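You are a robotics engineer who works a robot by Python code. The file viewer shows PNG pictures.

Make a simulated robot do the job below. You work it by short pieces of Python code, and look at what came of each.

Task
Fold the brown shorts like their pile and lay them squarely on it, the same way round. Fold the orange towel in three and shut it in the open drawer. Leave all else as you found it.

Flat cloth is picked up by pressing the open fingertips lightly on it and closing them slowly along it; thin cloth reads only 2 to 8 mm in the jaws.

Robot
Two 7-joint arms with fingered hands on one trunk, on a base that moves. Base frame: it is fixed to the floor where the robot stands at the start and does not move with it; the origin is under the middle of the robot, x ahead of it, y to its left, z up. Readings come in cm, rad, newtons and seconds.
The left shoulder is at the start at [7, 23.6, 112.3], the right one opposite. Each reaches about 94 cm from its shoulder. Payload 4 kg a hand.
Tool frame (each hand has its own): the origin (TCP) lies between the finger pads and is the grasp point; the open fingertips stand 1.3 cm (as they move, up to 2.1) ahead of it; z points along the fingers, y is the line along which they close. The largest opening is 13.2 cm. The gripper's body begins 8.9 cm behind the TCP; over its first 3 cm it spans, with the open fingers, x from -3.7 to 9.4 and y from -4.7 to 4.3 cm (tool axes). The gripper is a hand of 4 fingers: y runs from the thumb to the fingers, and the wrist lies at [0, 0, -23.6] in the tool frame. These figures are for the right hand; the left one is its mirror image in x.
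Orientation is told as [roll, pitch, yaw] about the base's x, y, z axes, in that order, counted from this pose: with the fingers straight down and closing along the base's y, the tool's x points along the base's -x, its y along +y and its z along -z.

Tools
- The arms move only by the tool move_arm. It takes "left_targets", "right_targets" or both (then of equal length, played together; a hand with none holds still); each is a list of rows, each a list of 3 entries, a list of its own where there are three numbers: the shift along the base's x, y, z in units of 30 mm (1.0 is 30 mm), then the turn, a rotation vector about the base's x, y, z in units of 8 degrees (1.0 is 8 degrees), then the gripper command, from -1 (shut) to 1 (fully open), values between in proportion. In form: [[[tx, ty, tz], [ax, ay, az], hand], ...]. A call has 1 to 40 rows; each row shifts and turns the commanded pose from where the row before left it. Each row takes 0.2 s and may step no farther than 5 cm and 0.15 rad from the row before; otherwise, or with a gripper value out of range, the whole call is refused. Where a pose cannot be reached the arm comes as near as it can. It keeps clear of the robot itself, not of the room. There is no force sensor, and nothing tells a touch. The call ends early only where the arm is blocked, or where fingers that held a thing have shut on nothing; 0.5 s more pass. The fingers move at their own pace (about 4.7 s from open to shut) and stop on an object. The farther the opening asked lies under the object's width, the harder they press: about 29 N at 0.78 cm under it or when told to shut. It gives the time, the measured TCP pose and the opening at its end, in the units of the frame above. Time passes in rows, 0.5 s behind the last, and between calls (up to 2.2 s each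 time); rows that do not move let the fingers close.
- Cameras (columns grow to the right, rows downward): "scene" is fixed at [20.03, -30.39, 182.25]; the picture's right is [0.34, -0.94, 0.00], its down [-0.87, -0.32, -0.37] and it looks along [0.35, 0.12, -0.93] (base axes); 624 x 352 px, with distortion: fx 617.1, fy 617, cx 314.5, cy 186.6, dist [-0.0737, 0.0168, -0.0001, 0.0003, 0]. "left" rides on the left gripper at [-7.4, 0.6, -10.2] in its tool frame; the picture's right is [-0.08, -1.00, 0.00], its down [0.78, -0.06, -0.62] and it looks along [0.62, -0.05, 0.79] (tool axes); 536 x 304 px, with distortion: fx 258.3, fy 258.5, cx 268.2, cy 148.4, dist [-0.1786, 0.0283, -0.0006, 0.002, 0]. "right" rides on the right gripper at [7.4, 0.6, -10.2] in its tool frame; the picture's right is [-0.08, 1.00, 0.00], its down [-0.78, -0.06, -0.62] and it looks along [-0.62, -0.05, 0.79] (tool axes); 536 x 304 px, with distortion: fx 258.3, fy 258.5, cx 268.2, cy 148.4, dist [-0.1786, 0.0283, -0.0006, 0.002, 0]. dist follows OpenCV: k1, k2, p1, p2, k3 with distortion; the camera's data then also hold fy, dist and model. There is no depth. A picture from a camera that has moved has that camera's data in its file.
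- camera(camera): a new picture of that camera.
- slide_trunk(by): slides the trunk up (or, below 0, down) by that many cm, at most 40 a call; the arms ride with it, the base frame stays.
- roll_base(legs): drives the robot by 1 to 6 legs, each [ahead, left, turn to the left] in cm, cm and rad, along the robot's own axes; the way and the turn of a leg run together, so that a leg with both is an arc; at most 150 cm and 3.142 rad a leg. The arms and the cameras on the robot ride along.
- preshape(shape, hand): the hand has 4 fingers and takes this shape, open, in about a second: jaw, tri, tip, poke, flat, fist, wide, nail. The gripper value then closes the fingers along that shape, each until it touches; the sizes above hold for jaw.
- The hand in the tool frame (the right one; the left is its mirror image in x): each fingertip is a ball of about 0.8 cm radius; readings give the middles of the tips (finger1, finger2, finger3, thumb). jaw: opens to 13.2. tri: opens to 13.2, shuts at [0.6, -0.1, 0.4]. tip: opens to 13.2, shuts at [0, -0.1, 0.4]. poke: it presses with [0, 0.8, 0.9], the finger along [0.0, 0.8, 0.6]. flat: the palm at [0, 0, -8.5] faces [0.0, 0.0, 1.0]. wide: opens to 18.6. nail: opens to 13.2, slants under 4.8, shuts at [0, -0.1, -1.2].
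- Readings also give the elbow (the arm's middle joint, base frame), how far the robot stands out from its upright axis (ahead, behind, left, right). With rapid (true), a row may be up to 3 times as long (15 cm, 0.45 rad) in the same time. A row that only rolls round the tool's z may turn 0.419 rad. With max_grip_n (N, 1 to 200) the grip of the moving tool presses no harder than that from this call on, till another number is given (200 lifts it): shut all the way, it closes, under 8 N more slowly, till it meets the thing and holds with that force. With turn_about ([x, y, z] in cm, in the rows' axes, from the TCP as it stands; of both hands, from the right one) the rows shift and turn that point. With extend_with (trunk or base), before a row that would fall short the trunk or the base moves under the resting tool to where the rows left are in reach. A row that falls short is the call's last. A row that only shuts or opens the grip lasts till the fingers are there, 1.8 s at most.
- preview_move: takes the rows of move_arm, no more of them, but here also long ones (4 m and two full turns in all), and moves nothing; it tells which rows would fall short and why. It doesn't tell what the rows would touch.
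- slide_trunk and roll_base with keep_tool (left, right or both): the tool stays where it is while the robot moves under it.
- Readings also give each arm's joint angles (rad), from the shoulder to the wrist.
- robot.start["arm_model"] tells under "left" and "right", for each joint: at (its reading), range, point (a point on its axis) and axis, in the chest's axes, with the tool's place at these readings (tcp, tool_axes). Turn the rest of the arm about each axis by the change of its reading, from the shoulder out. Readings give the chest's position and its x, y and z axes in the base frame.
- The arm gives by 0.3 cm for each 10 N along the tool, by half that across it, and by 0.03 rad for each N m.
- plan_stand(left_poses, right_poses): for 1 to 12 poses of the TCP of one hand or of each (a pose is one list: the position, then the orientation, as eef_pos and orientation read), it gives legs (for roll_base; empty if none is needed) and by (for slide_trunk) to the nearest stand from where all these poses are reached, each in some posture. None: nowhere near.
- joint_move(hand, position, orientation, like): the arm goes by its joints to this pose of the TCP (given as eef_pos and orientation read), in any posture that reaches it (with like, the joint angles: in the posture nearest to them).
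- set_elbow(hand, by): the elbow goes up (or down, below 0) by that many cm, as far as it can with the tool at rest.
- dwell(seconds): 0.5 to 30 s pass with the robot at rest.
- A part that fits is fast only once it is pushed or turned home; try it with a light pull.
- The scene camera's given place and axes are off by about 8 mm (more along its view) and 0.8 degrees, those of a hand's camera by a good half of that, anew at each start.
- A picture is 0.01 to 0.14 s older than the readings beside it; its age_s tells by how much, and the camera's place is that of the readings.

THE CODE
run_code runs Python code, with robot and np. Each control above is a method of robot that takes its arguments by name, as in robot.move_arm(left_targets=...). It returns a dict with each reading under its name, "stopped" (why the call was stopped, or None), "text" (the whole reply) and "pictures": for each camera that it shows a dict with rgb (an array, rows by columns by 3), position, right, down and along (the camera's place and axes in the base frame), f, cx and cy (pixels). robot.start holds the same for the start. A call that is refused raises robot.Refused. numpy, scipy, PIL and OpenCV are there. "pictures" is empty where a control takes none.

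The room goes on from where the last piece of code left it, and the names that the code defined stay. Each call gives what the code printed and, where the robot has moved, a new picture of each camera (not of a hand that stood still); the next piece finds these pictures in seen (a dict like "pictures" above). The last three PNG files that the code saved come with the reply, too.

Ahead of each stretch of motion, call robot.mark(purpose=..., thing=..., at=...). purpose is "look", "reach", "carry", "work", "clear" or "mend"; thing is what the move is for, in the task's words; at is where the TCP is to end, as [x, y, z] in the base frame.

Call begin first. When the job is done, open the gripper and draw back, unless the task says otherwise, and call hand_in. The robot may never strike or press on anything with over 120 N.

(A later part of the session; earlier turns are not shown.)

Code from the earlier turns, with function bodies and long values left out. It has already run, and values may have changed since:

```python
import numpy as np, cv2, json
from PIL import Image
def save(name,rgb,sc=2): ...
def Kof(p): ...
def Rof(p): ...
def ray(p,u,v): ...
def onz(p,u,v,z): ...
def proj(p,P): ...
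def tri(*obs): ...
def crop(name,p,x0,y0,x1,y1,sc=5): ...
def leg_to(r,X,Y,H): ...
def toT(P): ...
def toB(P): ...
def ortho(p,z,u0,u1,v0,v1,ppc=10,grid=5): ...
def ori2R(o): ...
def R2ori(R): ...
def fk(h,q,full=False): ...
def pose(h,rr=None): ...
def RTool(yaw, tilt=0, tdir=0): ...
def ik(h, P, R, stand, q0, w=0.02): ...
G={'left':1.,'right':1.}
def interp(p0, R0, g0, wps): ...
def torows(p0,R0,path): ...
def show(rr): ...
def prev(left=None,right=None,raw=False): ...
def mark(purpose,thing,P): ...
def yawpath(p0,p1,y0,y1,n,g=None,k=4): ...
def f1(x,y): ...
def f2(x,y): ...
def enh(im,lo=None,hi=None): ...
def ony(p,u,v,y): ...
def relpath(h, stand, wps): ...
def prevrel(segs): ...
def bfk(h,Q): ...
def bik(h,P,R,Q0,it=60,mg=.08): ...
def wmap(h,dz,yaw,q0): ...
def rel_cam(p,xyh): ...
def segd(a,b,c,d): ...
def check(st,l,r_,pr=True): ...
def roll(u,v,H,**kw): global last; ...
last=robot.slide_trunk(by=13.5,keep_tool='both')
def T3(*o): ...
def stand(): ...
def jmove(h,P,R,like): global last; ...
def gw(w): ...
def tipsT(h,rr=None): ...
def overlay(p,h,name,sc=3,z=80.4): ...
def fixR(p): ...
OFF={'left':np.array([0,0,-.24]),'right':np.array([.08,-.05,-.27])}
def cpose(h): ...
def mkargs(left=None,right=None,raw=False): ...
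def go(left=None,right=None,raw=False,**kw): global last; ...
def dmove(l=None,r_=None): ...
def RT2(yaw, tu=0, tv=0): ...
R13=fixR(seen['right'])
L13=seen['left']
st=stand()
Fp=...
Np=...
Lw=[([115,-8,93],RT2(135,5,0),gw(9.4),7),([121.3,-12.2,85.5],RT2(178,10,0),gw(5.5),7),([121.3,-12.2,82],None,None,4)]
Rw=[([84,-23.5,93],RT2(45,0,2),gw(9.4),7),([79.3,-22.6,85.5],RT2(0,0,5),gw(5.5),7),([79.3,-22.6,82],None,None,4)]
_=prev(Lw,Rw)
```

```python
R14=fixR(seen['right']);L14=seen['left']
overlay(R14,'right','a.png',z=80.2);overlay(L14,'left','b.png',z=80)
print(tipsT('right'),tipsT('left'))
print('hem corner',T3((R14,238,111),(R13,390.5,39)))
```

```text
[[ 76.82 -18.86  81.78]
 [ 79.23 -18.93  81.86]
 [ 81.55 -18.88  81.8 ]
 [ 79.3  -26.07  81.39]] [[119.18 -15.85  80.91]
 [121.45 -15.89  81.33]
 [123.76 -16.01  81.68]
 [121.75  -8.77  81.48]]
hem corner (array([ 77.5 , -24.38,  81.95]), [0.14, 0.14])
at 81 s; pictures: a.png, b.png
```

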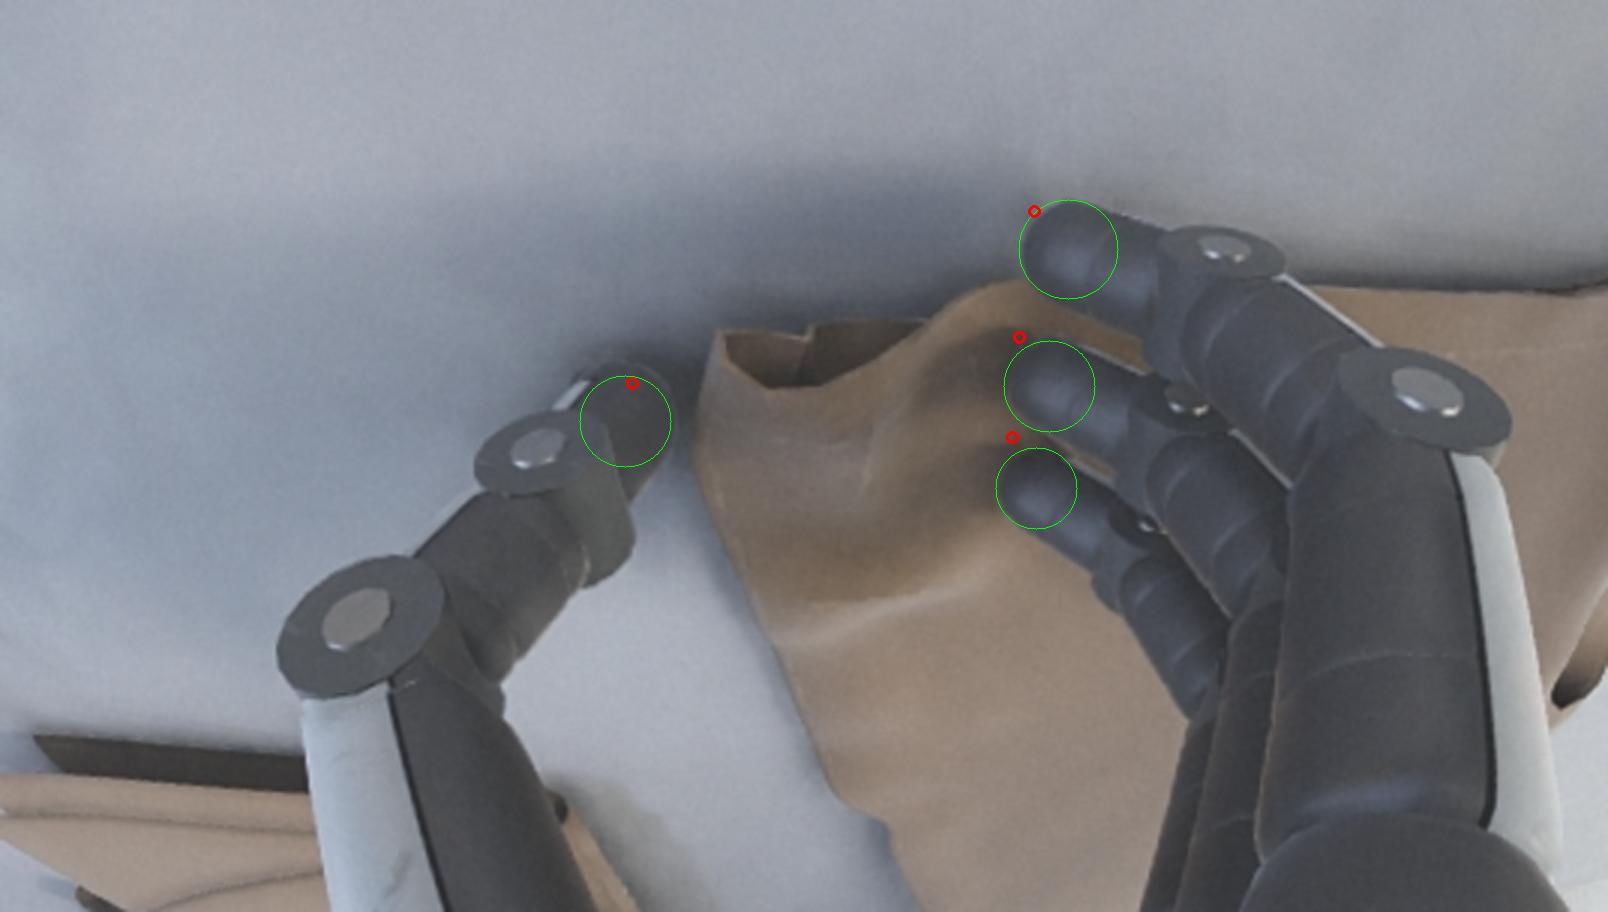

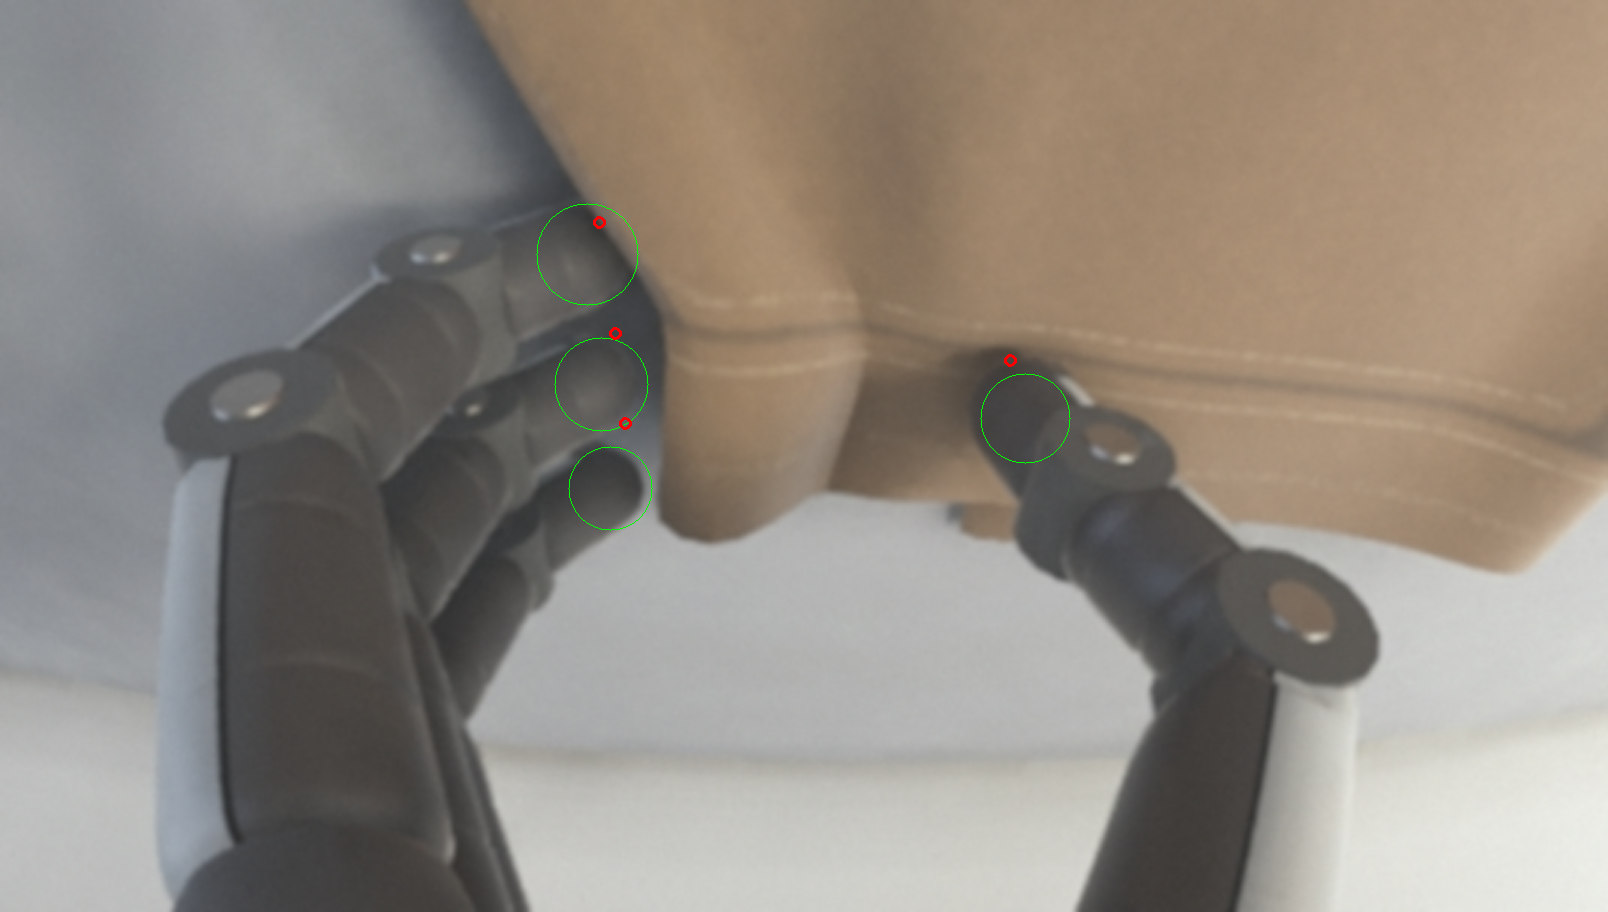

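```python
Lw=[([121.3,-11.3,82.2],RT2(178,8,0),-1,13),(None,None,-1,3),([121.5,-9.5,85],None,None,4)]
Rw=[([79.6,-22.4,81.9],RT2(0,0,2),None,1),([79.6,-20.3,81.85],None,-1,12),(None,None,-1,3),([79.8,-18.5,86],None,None,4)]
mark('mend','brown shorts, lift the upper half',[121.5,-9.5,85])
r=go(Lw,Rw)
```

```text
left aim-measured [-0.18  0.06  0.12]
right aim-measured [ 0.07 -0.19 -0.01]
t 86.0 stopped None
left [121.68  -9.56  84.88] ori [ -0.52   7.73 177.9 ] w 0.0 q [ 1.54  0.02 -2.02  0.7  -1.21  0.19  1.24] elb [102.24  13.9  123.39]
   tips [[-2.24, -0.48, 0.1], [0.05, 1.45, 0.9], [2.27, -1.16, -0.16], [-0.04, 0.02, 0.21]]
right [ 79.73 -18.31  86.01] ori [ 2.18  0.11 -0.02] w 0.09 q [ 1.7   0.73 -2.04  2.22 -1.18 -0.13  0.91] elb [ 63.   -39.59 127.99]
   tips [[2.28, -0.5, -0.07], [0.0, 1.59, 0.62], [-2.28, 0.15, 0.18], [0.11, -0.11, -0.07]]
base [55.57 16.76] -30.3 chest z 125.67
at 86 s; pictures: scene, right, left
```

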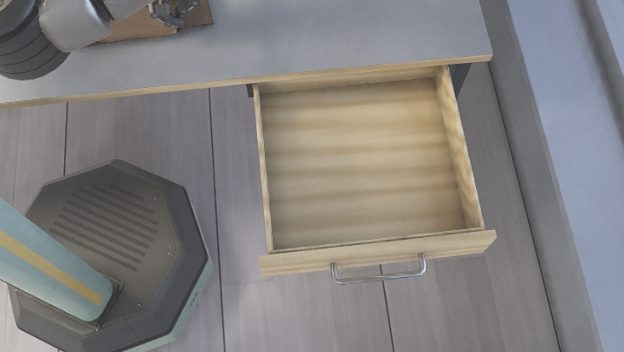

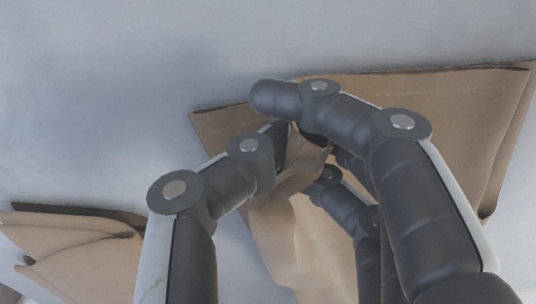

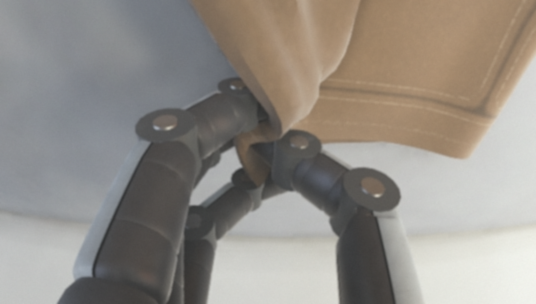

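```python
show(last);print(G,OFF)
R15=fixR(seen['right']);L15=seen['left'];S15=seen['scene']
print('bottom outer hem',toT(onz(R15,188,113,80.5)),toT(onz(S15,213,23,80.5)),'inner',toT(onz(R15,533,60,80.5)))
Image.fromarray(np.hstack([ortho(R15,80.5,72,132,-30,14,17,grid=2),ortho(L15,80.5,72,132,-30,14,17,grid=2)])).save('a.png')
crop('b.png',L15,160,20,400,230,5);crop('c.png',R15,160,40,400,250,5)
```

```text
t 86.0 stopped None
left [121.68  -9.56  84.88] ori [ -0.52   7.73 177.9 ] w 0.0 q [ 1.54  0.02 -2.02  0.7  -1.21  0.19  1.24] elb [102.24  13.9  123.39]
   tips [[-2.24, -0.48, 0.1], [0.05, 1.45, 0.9], [2.27, -1.16, -0.16], [-0.04, 0.02, 0.21]]
right [ 79.73 -18.31  86.01] ori [ 2.18  0.11 -0.02] w 0.09 q [ 1.7   0.73 -2.04  2.22 -1.18 -0.13  0.91] elb [ 63.   -39.59 127.99]
   tips [[2.28, -0.5, -0.07], [0.0, 1.59, 0.62], [-2.28, 0.15, 0.18], [0.11, -0.11, -0.07]]
base [55.57 16.76] -30.3 chest z 125.67
{'left': -1.0, 'right': -1.0} {'left': array([-0.18,  0.06,  0.12]), 'right': array([ 0.07, -0.19, -0.01])}
bottom outer hem [ 80.91 -24.39  80.5 ] [ 81.7  -24.35  80.5 ] inner [78.12  2.36 80.5 ]
at 86 s; pictures: a.png, b.png, c.png
```

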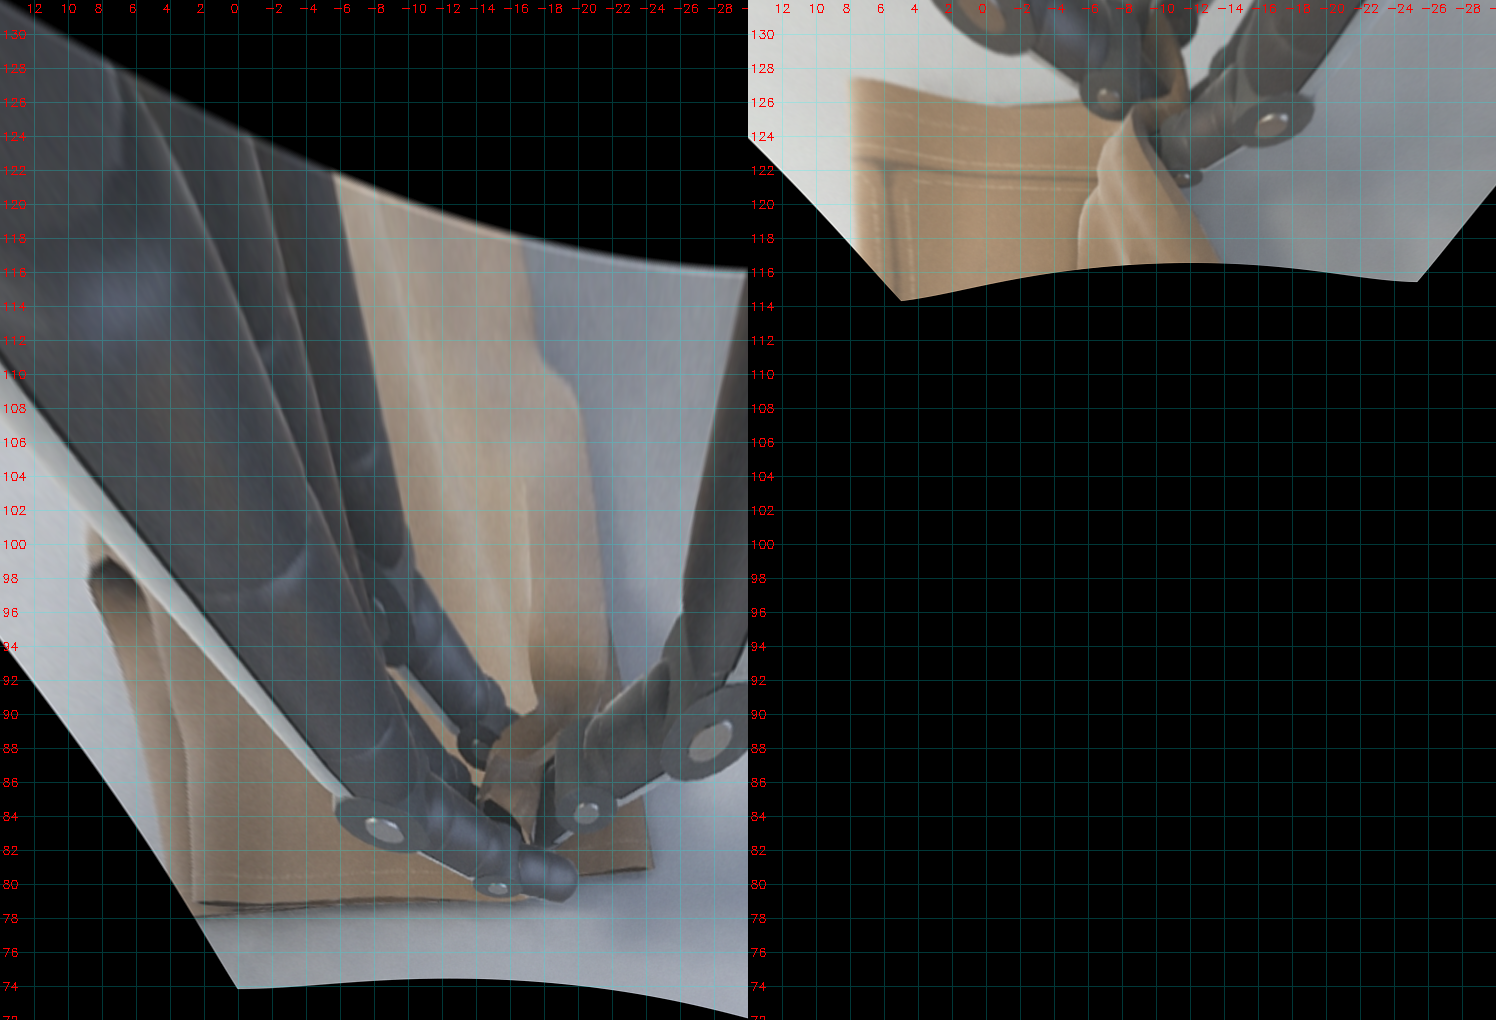

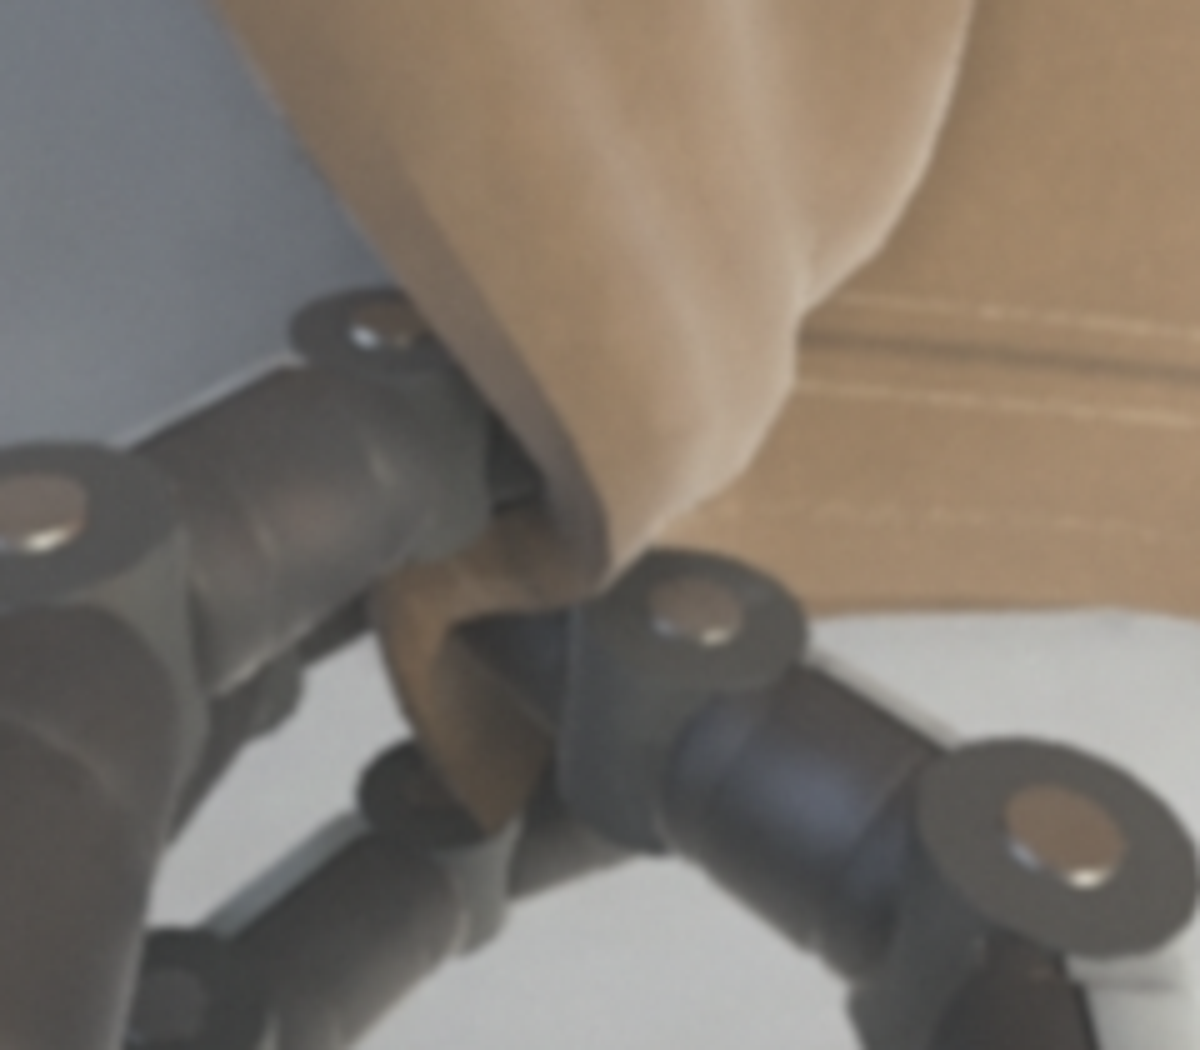

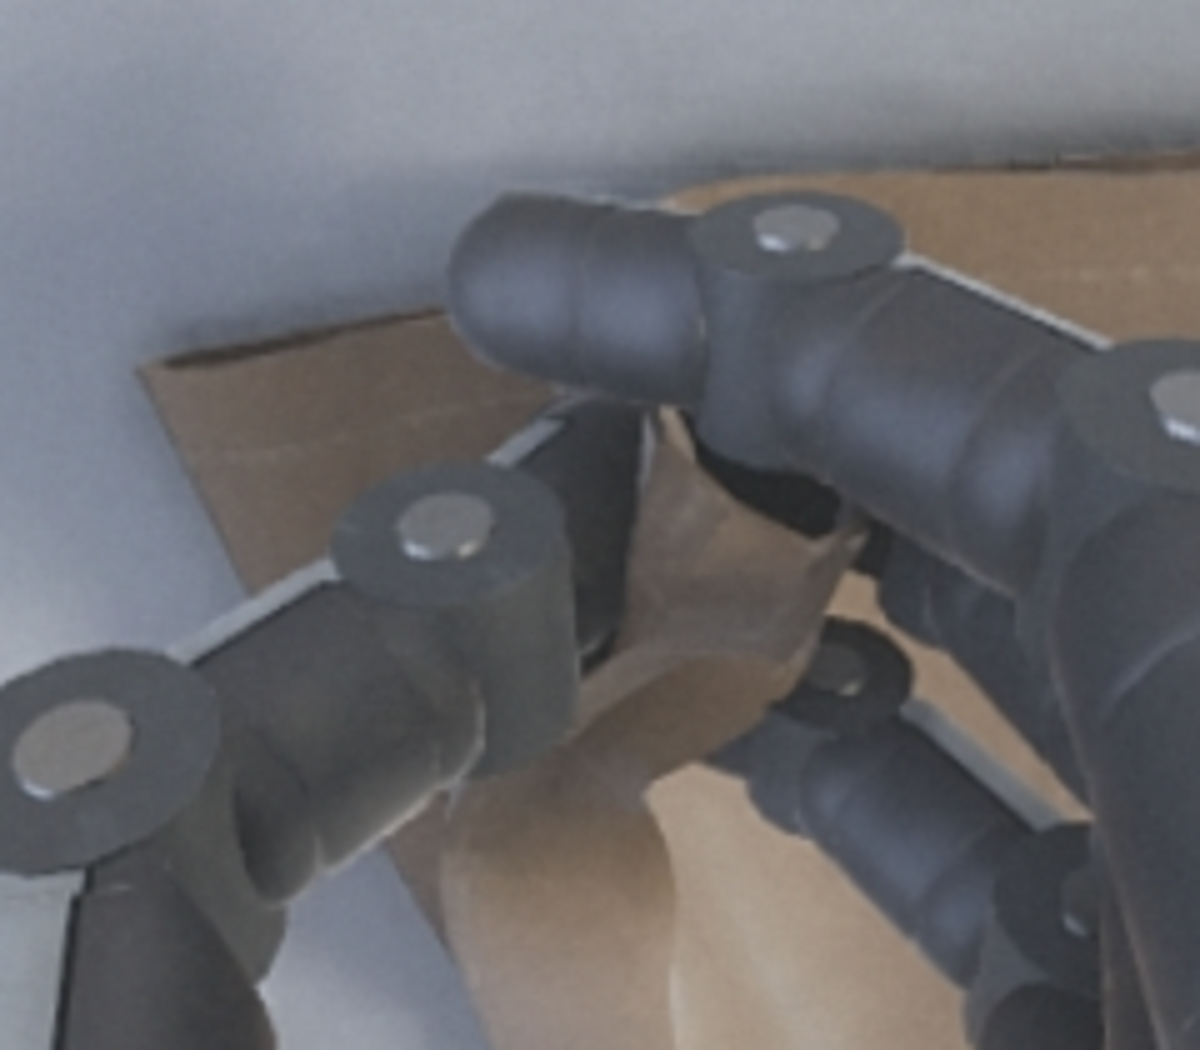

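```python
Lw=[([122,-6,88.5],RT2(179,8,0),None,3),([122.5,1,94],RT2(181,6,0),None,4),([123,9,96.5],RT2(183,4,-5),None,4),([123.3,17,92.5],RT2(185,2,-10),None,5)]
Rw=[([80.2,-15,91.5],RT2(1,0,3),None,3),([81,-7,99],RT2(3,0,0),None,4),([82,2,103.5],RT2(5,-5,0),None,4),([82.5,11,101.5],RT2(7,-8,-5),None,5)]
_=prev(Lw,Rw)
if 'every row' in _['text']:
    mark('mend','brown shorts, lay the upper half again',[123.3,17,92.5])
    r=go(Lw,Rw)
```

```text
every row is in reach
left fingertips at the last pose, as now bent (base frame): [[101.1, 68.9, 92.2], [104.1, 68.3, 91.9], [104.7, 71.9, 92.5], [103.3, 69.7, 92.3]]
right fingertips at the last pose, as now bent (base frame): [[67.5, 44.8, 101.9], [68.1, 47.7, 100.7], [70.9, 47.8, 100.9], [69.1, 46.4, 101.5]]
left aim-measured [-0.16  0.    0.03]
right aim-measured [ 0.04 -0.24  0.05]
t 90.5 stopped None
left [123.46  17.    92.47] ori [  10.6     1.2  -174.88] w 0.0 q [ 1.8   0.96 -1.99  1.59 -1.16  0.16  1.25] elb [105.76  45.49 129.49]
   tips [[-2.26, -0.59, 0.1], [0.01, 1.67, 0.84], [2.27, -1.16, -0.16], [0.02, 0.05, 0.05]]
right [ 82.46  11.24 101.45] ori [-4.07  8.48  6.69] w 0.0 q [ 2.09 -0.22 -1.68  2.01 -1.22  0.51  1.59] elb [ 80.   -12.95 142.  ]
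   tips [[2.28, -0.5, -0.07], [0.04, 1.68, 0.57], [-2.3, -0.06, 0.07], [0.02, -0.02, -0.1]]
base [55.57 16.76] -30.3 chest z 125.65
at 91 s; pictures: scene, right, left
```

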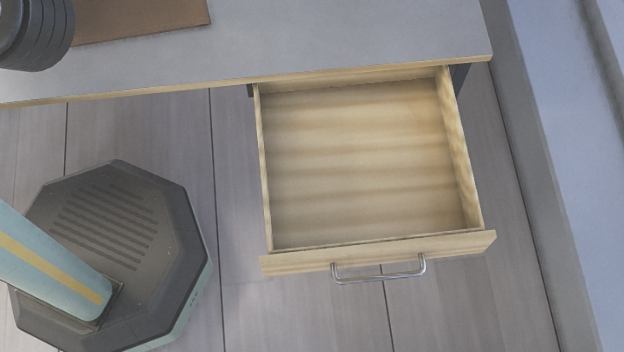

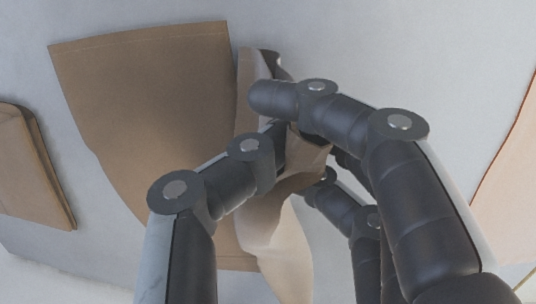

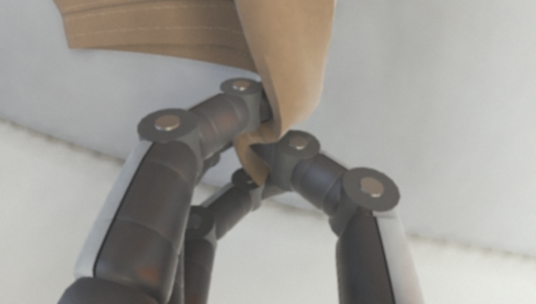

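```python
R16=fixR(seen['right']);L16=seen['left'];S16=seen['scene']
Image.fromarray(np.hstack([ortho(R16,80.5,72,134,-30,20,15,grid=2),ortho(L16,80.5,72,134,-30,20,15,grid=2)])).save('a.png')
print('hem outer',toT(onz(R16,48,46,80.5)),'inner',toT(onz(R16,226,20,80.5)),'waist',toT(onz(L16,70,47,80.8)))
```

```text
hem outer [ 80.82 -24.74  80.5 ] inner [78.37  3.73 80.5 ] waist [126.43  -7.92  80.8 ]
at 91 s; pictures: a.png
```

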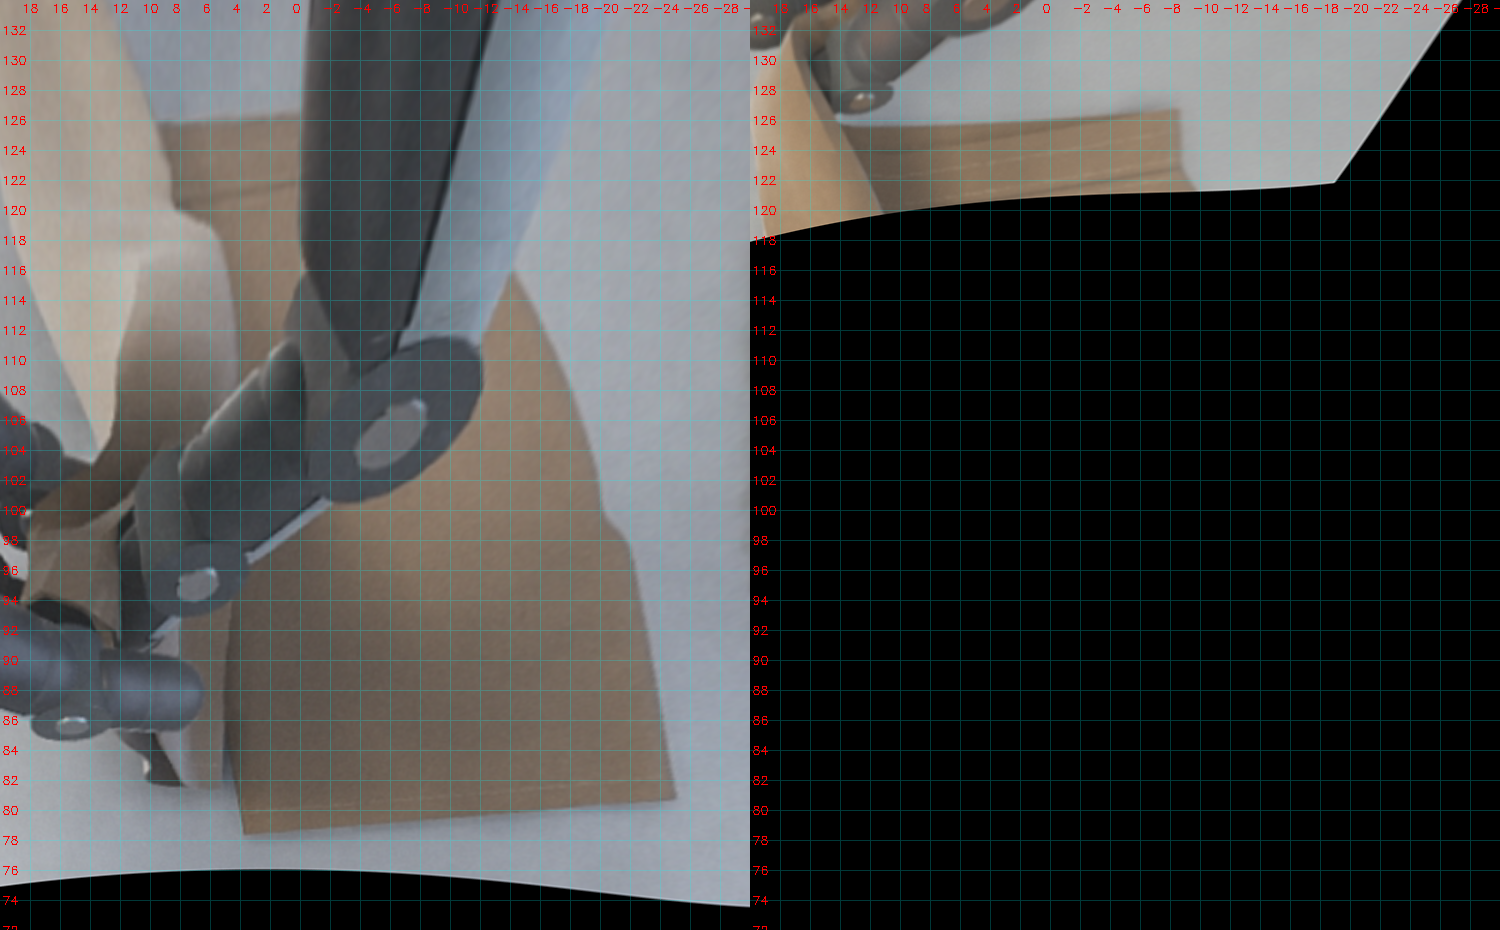

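```python
Lw=[([123.5,10,92],RT2(185,3,-3),None,4),([123.7,2,88.5],RT2(185,5,3),None,5),([123.9,-2.3,85],RT2(185,7,4),None,4),([123.9,-4.3,82.8],RT2(185,8,5),None,4)]
Rw=[([81.3,2,101],RT2(6,-3,0),None,4),([82,-9,95],RT2(6,0,4),None,5),([82.7,-15.3,88],RT2(6,0,6),None,4),([83,-18.3,83.2],RT2(6,0,8),None,4)]
_=prev(Lw,Rw)
if 'every row' in _['text']:
    mark('mend','brown shorts, lay the upper half again',[123.9,-4.3,82.8])
    r=go(Lw,Rw)
```

```text
every row is in reach
left fingertips at the last pose, as now bent (base frame): [[111.0, 50.2, 82.4], [114.1, 49.6, 81.8], [114.6, 52.9, 83.4], [113.3, 50.8, 82.7]]
right fingertips at the last pose, as now bent (base frame): [[80.8, 18.7, 83.2], [81.5, 21.9, 82.8], [84.5, 21.6, 83.1], [82.5, 20.4, 83.3]]
left aim-measured [-0.09  0.25  0.07]
right aim-measured [ 0.05 -0.22  0.02]
t 94.6 stopped None
left [123.99  -4.55  82.73] ori [  -4.81    8.42 -175.11] w 0.0 q [ 1.53  0.02 -2.14  0.65 -1.21  0.25  1.33] elb [102.42  14.27 122.31]
   tips [[-2.26, -0.59, 0.1], [0.01, 1.67, 0.84], [2.27, -1.16, -0.16], [0.02, 0.05, 0.05]]
right [ 82.95 -18.08  83.18] ori [ 7.91 -1.2   5.89] w 0.0 q [ 1.71  0.69 -2.15  2.07 -0.98 -0.04  0.68] elb [ 64.15 -39.03 127.9 ]
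   tips [[2.28, -0.5, -0.07], [0.04, 1.68, 0.57], [-2.26, -0.01, 0.21], [0.02, -0.02, -0.1]]
base [55.57 16.76] -30.3 chest z 125.52
at 95 s; pictures: scene, right, left
```

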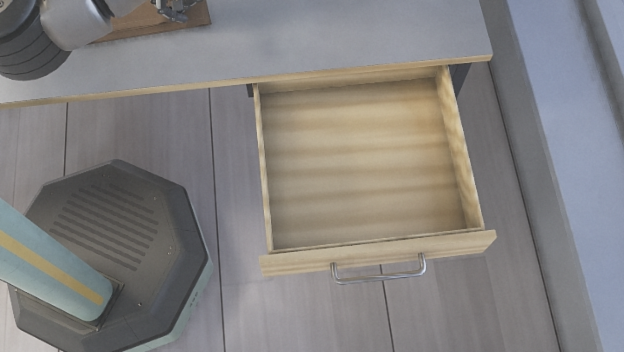

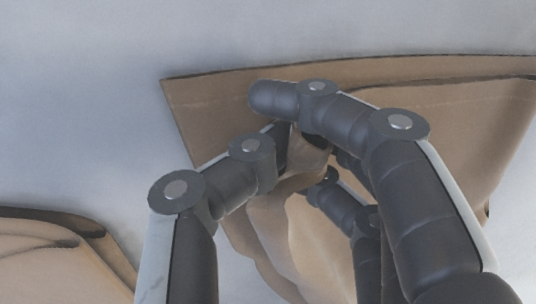

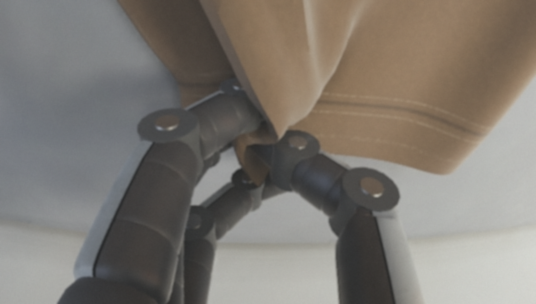

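```python
R17=fixR(seen['right']);L17=seen['left'];S17=seen['scene']
Image.fromarray(np.hstack([ortho(R17,80.6,72,134,-30,20,15,grid=2),ortho(L17,80.6,72,134,-30,20,15,grid=2)])).save('a.png')
save('b.png',enh(R17['rgb'],30,200),2.5);save('c.png',enh(L17['rgb'],50,200),2.5)
```

```text
at 95 s; pictures: a.png, b.png, c.png
```

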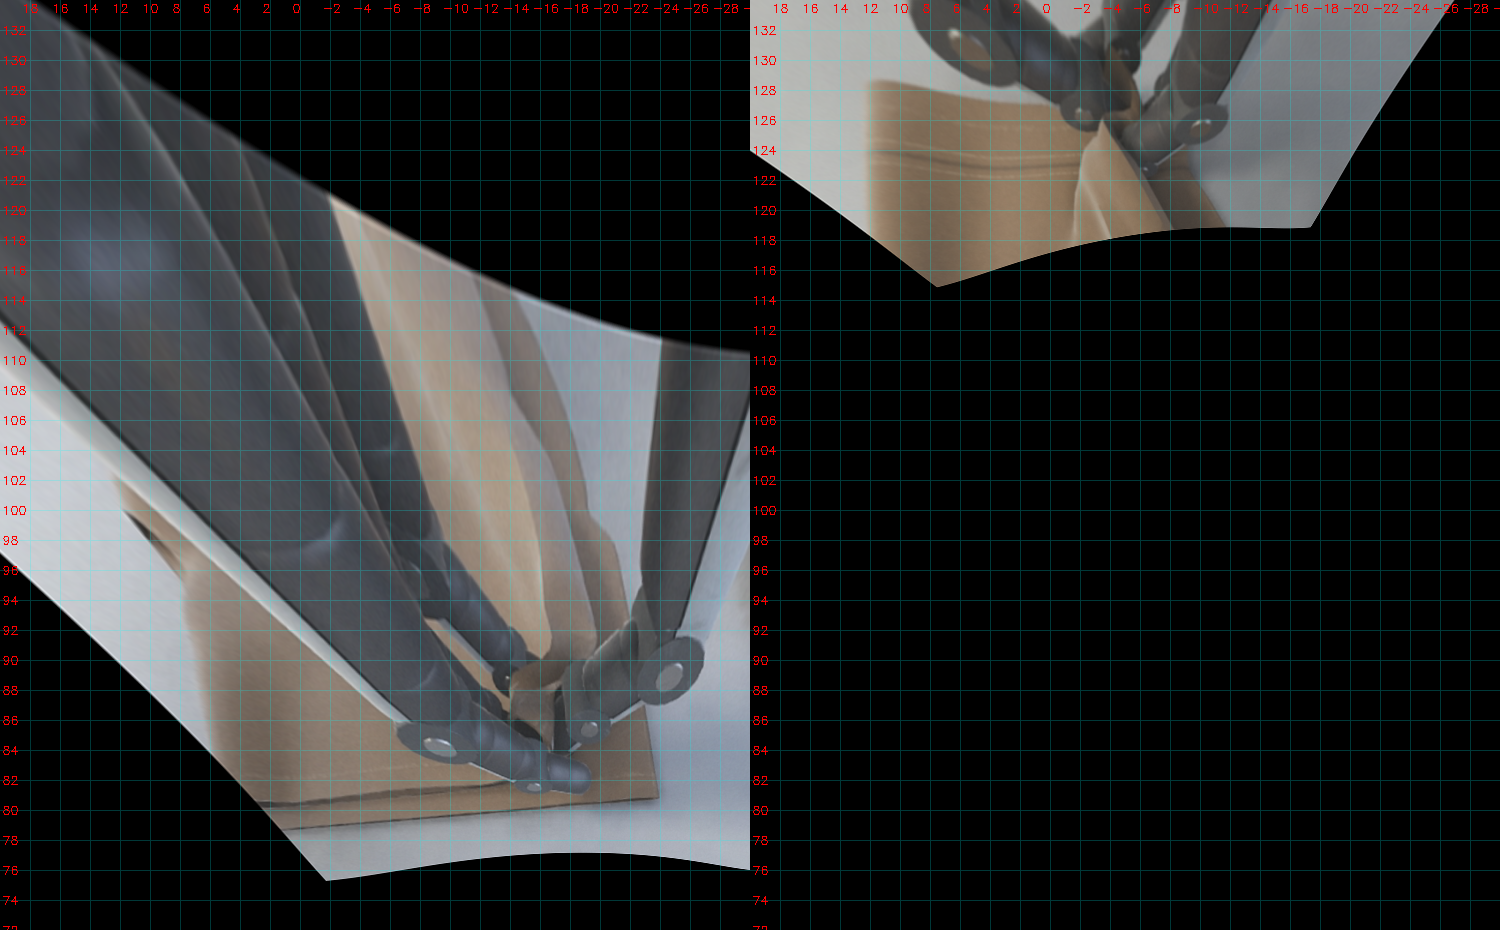

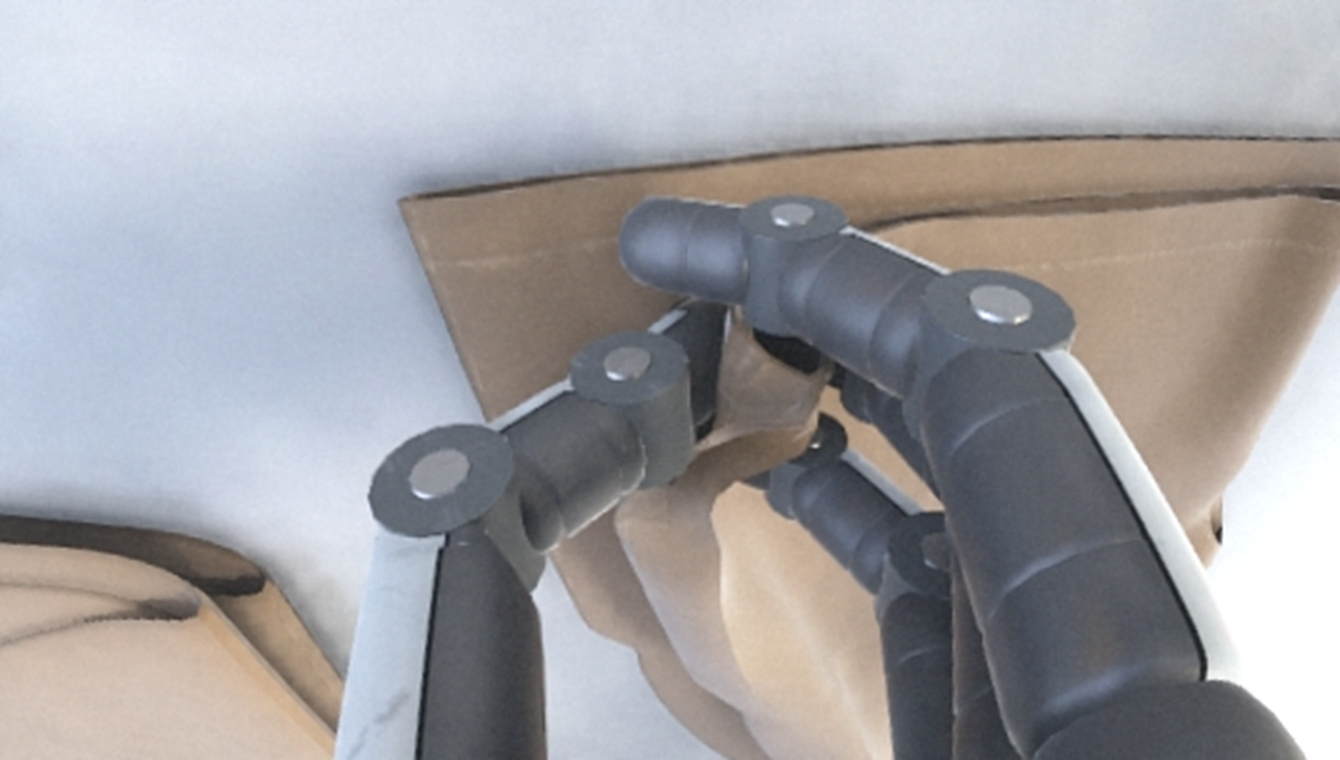

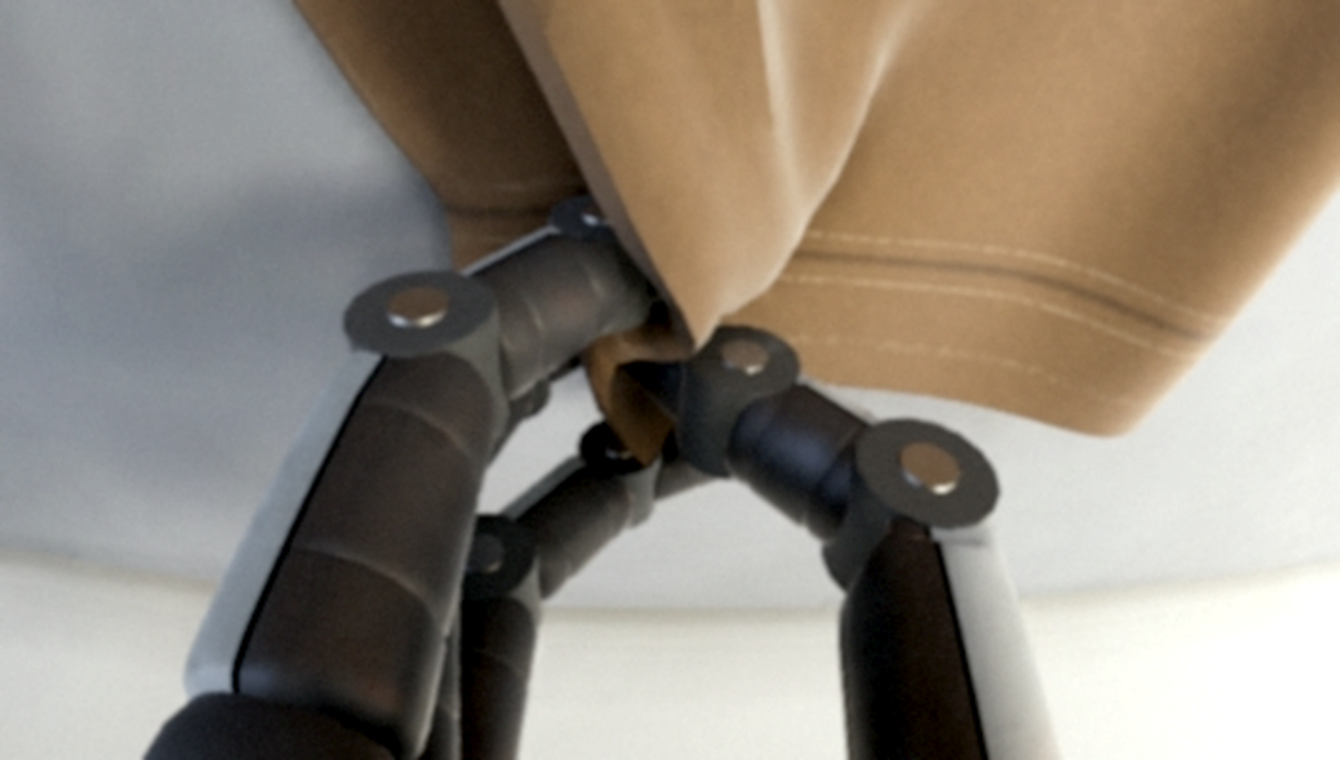

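```python
Lw=[([123.2,-4.8,82.6],None,None,2),([123.2,-5.8,82.9],RT2(185,8,2),gw(5),9),([123,-7,83.6],RT2(185,8,0),gw(7.5),5),([121,-7,89],RT2(178,6,0),gw(9),3),([106,3,97],RTool(95),gw(9),11)]
Rw=[([82.3,-18.9,82.9],None,None,2),([82.3,-19.9,83.1],RT2(6,0,3),gw(5),9),([82.3,-21,83.6],RT2(6,0,0),gw(7.5),5),([83,-21,89],RT2(12,0,0),gw(9),3),([96,-19,97],RTool(95),gw(9),11)]
_=prev(Lw,Rw)
if 'every row' in _['text']:
    mark('clear','brown shorts',[106,3,97])
    r=go(Lw,Rw)
```

```text
every row is in reach
left fingertips at the last pose, as now bent (base frame): [[93.3, 51.8, 96.9], [92.6, 48.7, 96.1], [96.1, 48.1, 97.2], [93.9, 49.4, 96.9]]
right fingertips at the last pose, as now bent (base frame): [[96.1, 23.7, 97.1], [93.0, 24.6, 96.4], [93.3, 27.4, 96.8], [94.5, 25.4, 97.1]]
left aim-measured [-0.14  0.04 -0.03]
right aim-measured [-0.04 -0.19  0.03]
t 101.2 stopped None
left [106.14   2.96  97.03] ori [ 0.29  0.11 94.69] w 8.93 q [ 2.    0.49 -2.06  1.88 -1.19  0.28  0.38] elb [106.02  30.41 137.6 ]
   tips [[-2.31, 5.33, 0.52], [-0.02, 5.32, 0.59], [2.31, 5.32, 0.58], [0.0, -5.37, 0.43]]
right [ 96.04 -18.81  96.97] ori [-0.23  0.4  95.1 ] w 8.9 q [ 2.04  0.34 -2.15  1.77 -1.09  0.34 -0.8 ] elb [ 71.71 -30.71 139.41]
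   tips [[2.29, 5.3, 0.52], [0.01, 5.19, 0.46], [-2.24, 5.39, 0.52], [0.04, -5.39, 0.42]]
base [55.57 16.76] -30.3 chest z 125.63
at 101 s; pictures: scene, right, left
```

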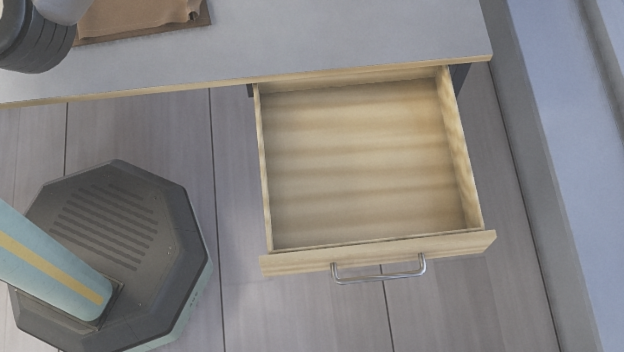

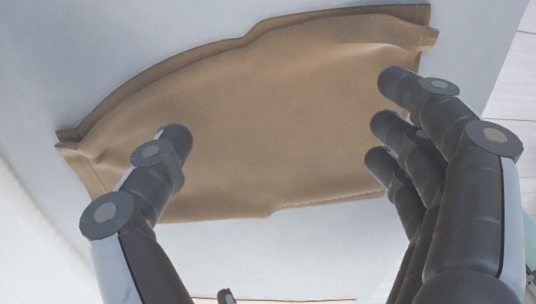

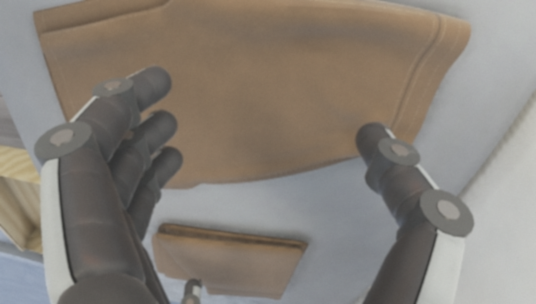

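```python
R18=fixR(seen['right']);L18=seen['left'];S18=seen['scene']
Image.fromarray(np.hstack([ortho(R18,80.8,72,134,-30,18,15,grid=2),ortho(L18,80.8,72,134,-30,18,15,grid=2)])).save('a.png')
save('b.png',enh(R18['rgb'],30,200),2.5);crop('c.png',S18,60,0,240,70,7)
```

```text
at 101 s; pictures: a.png, b.png, c.png
```

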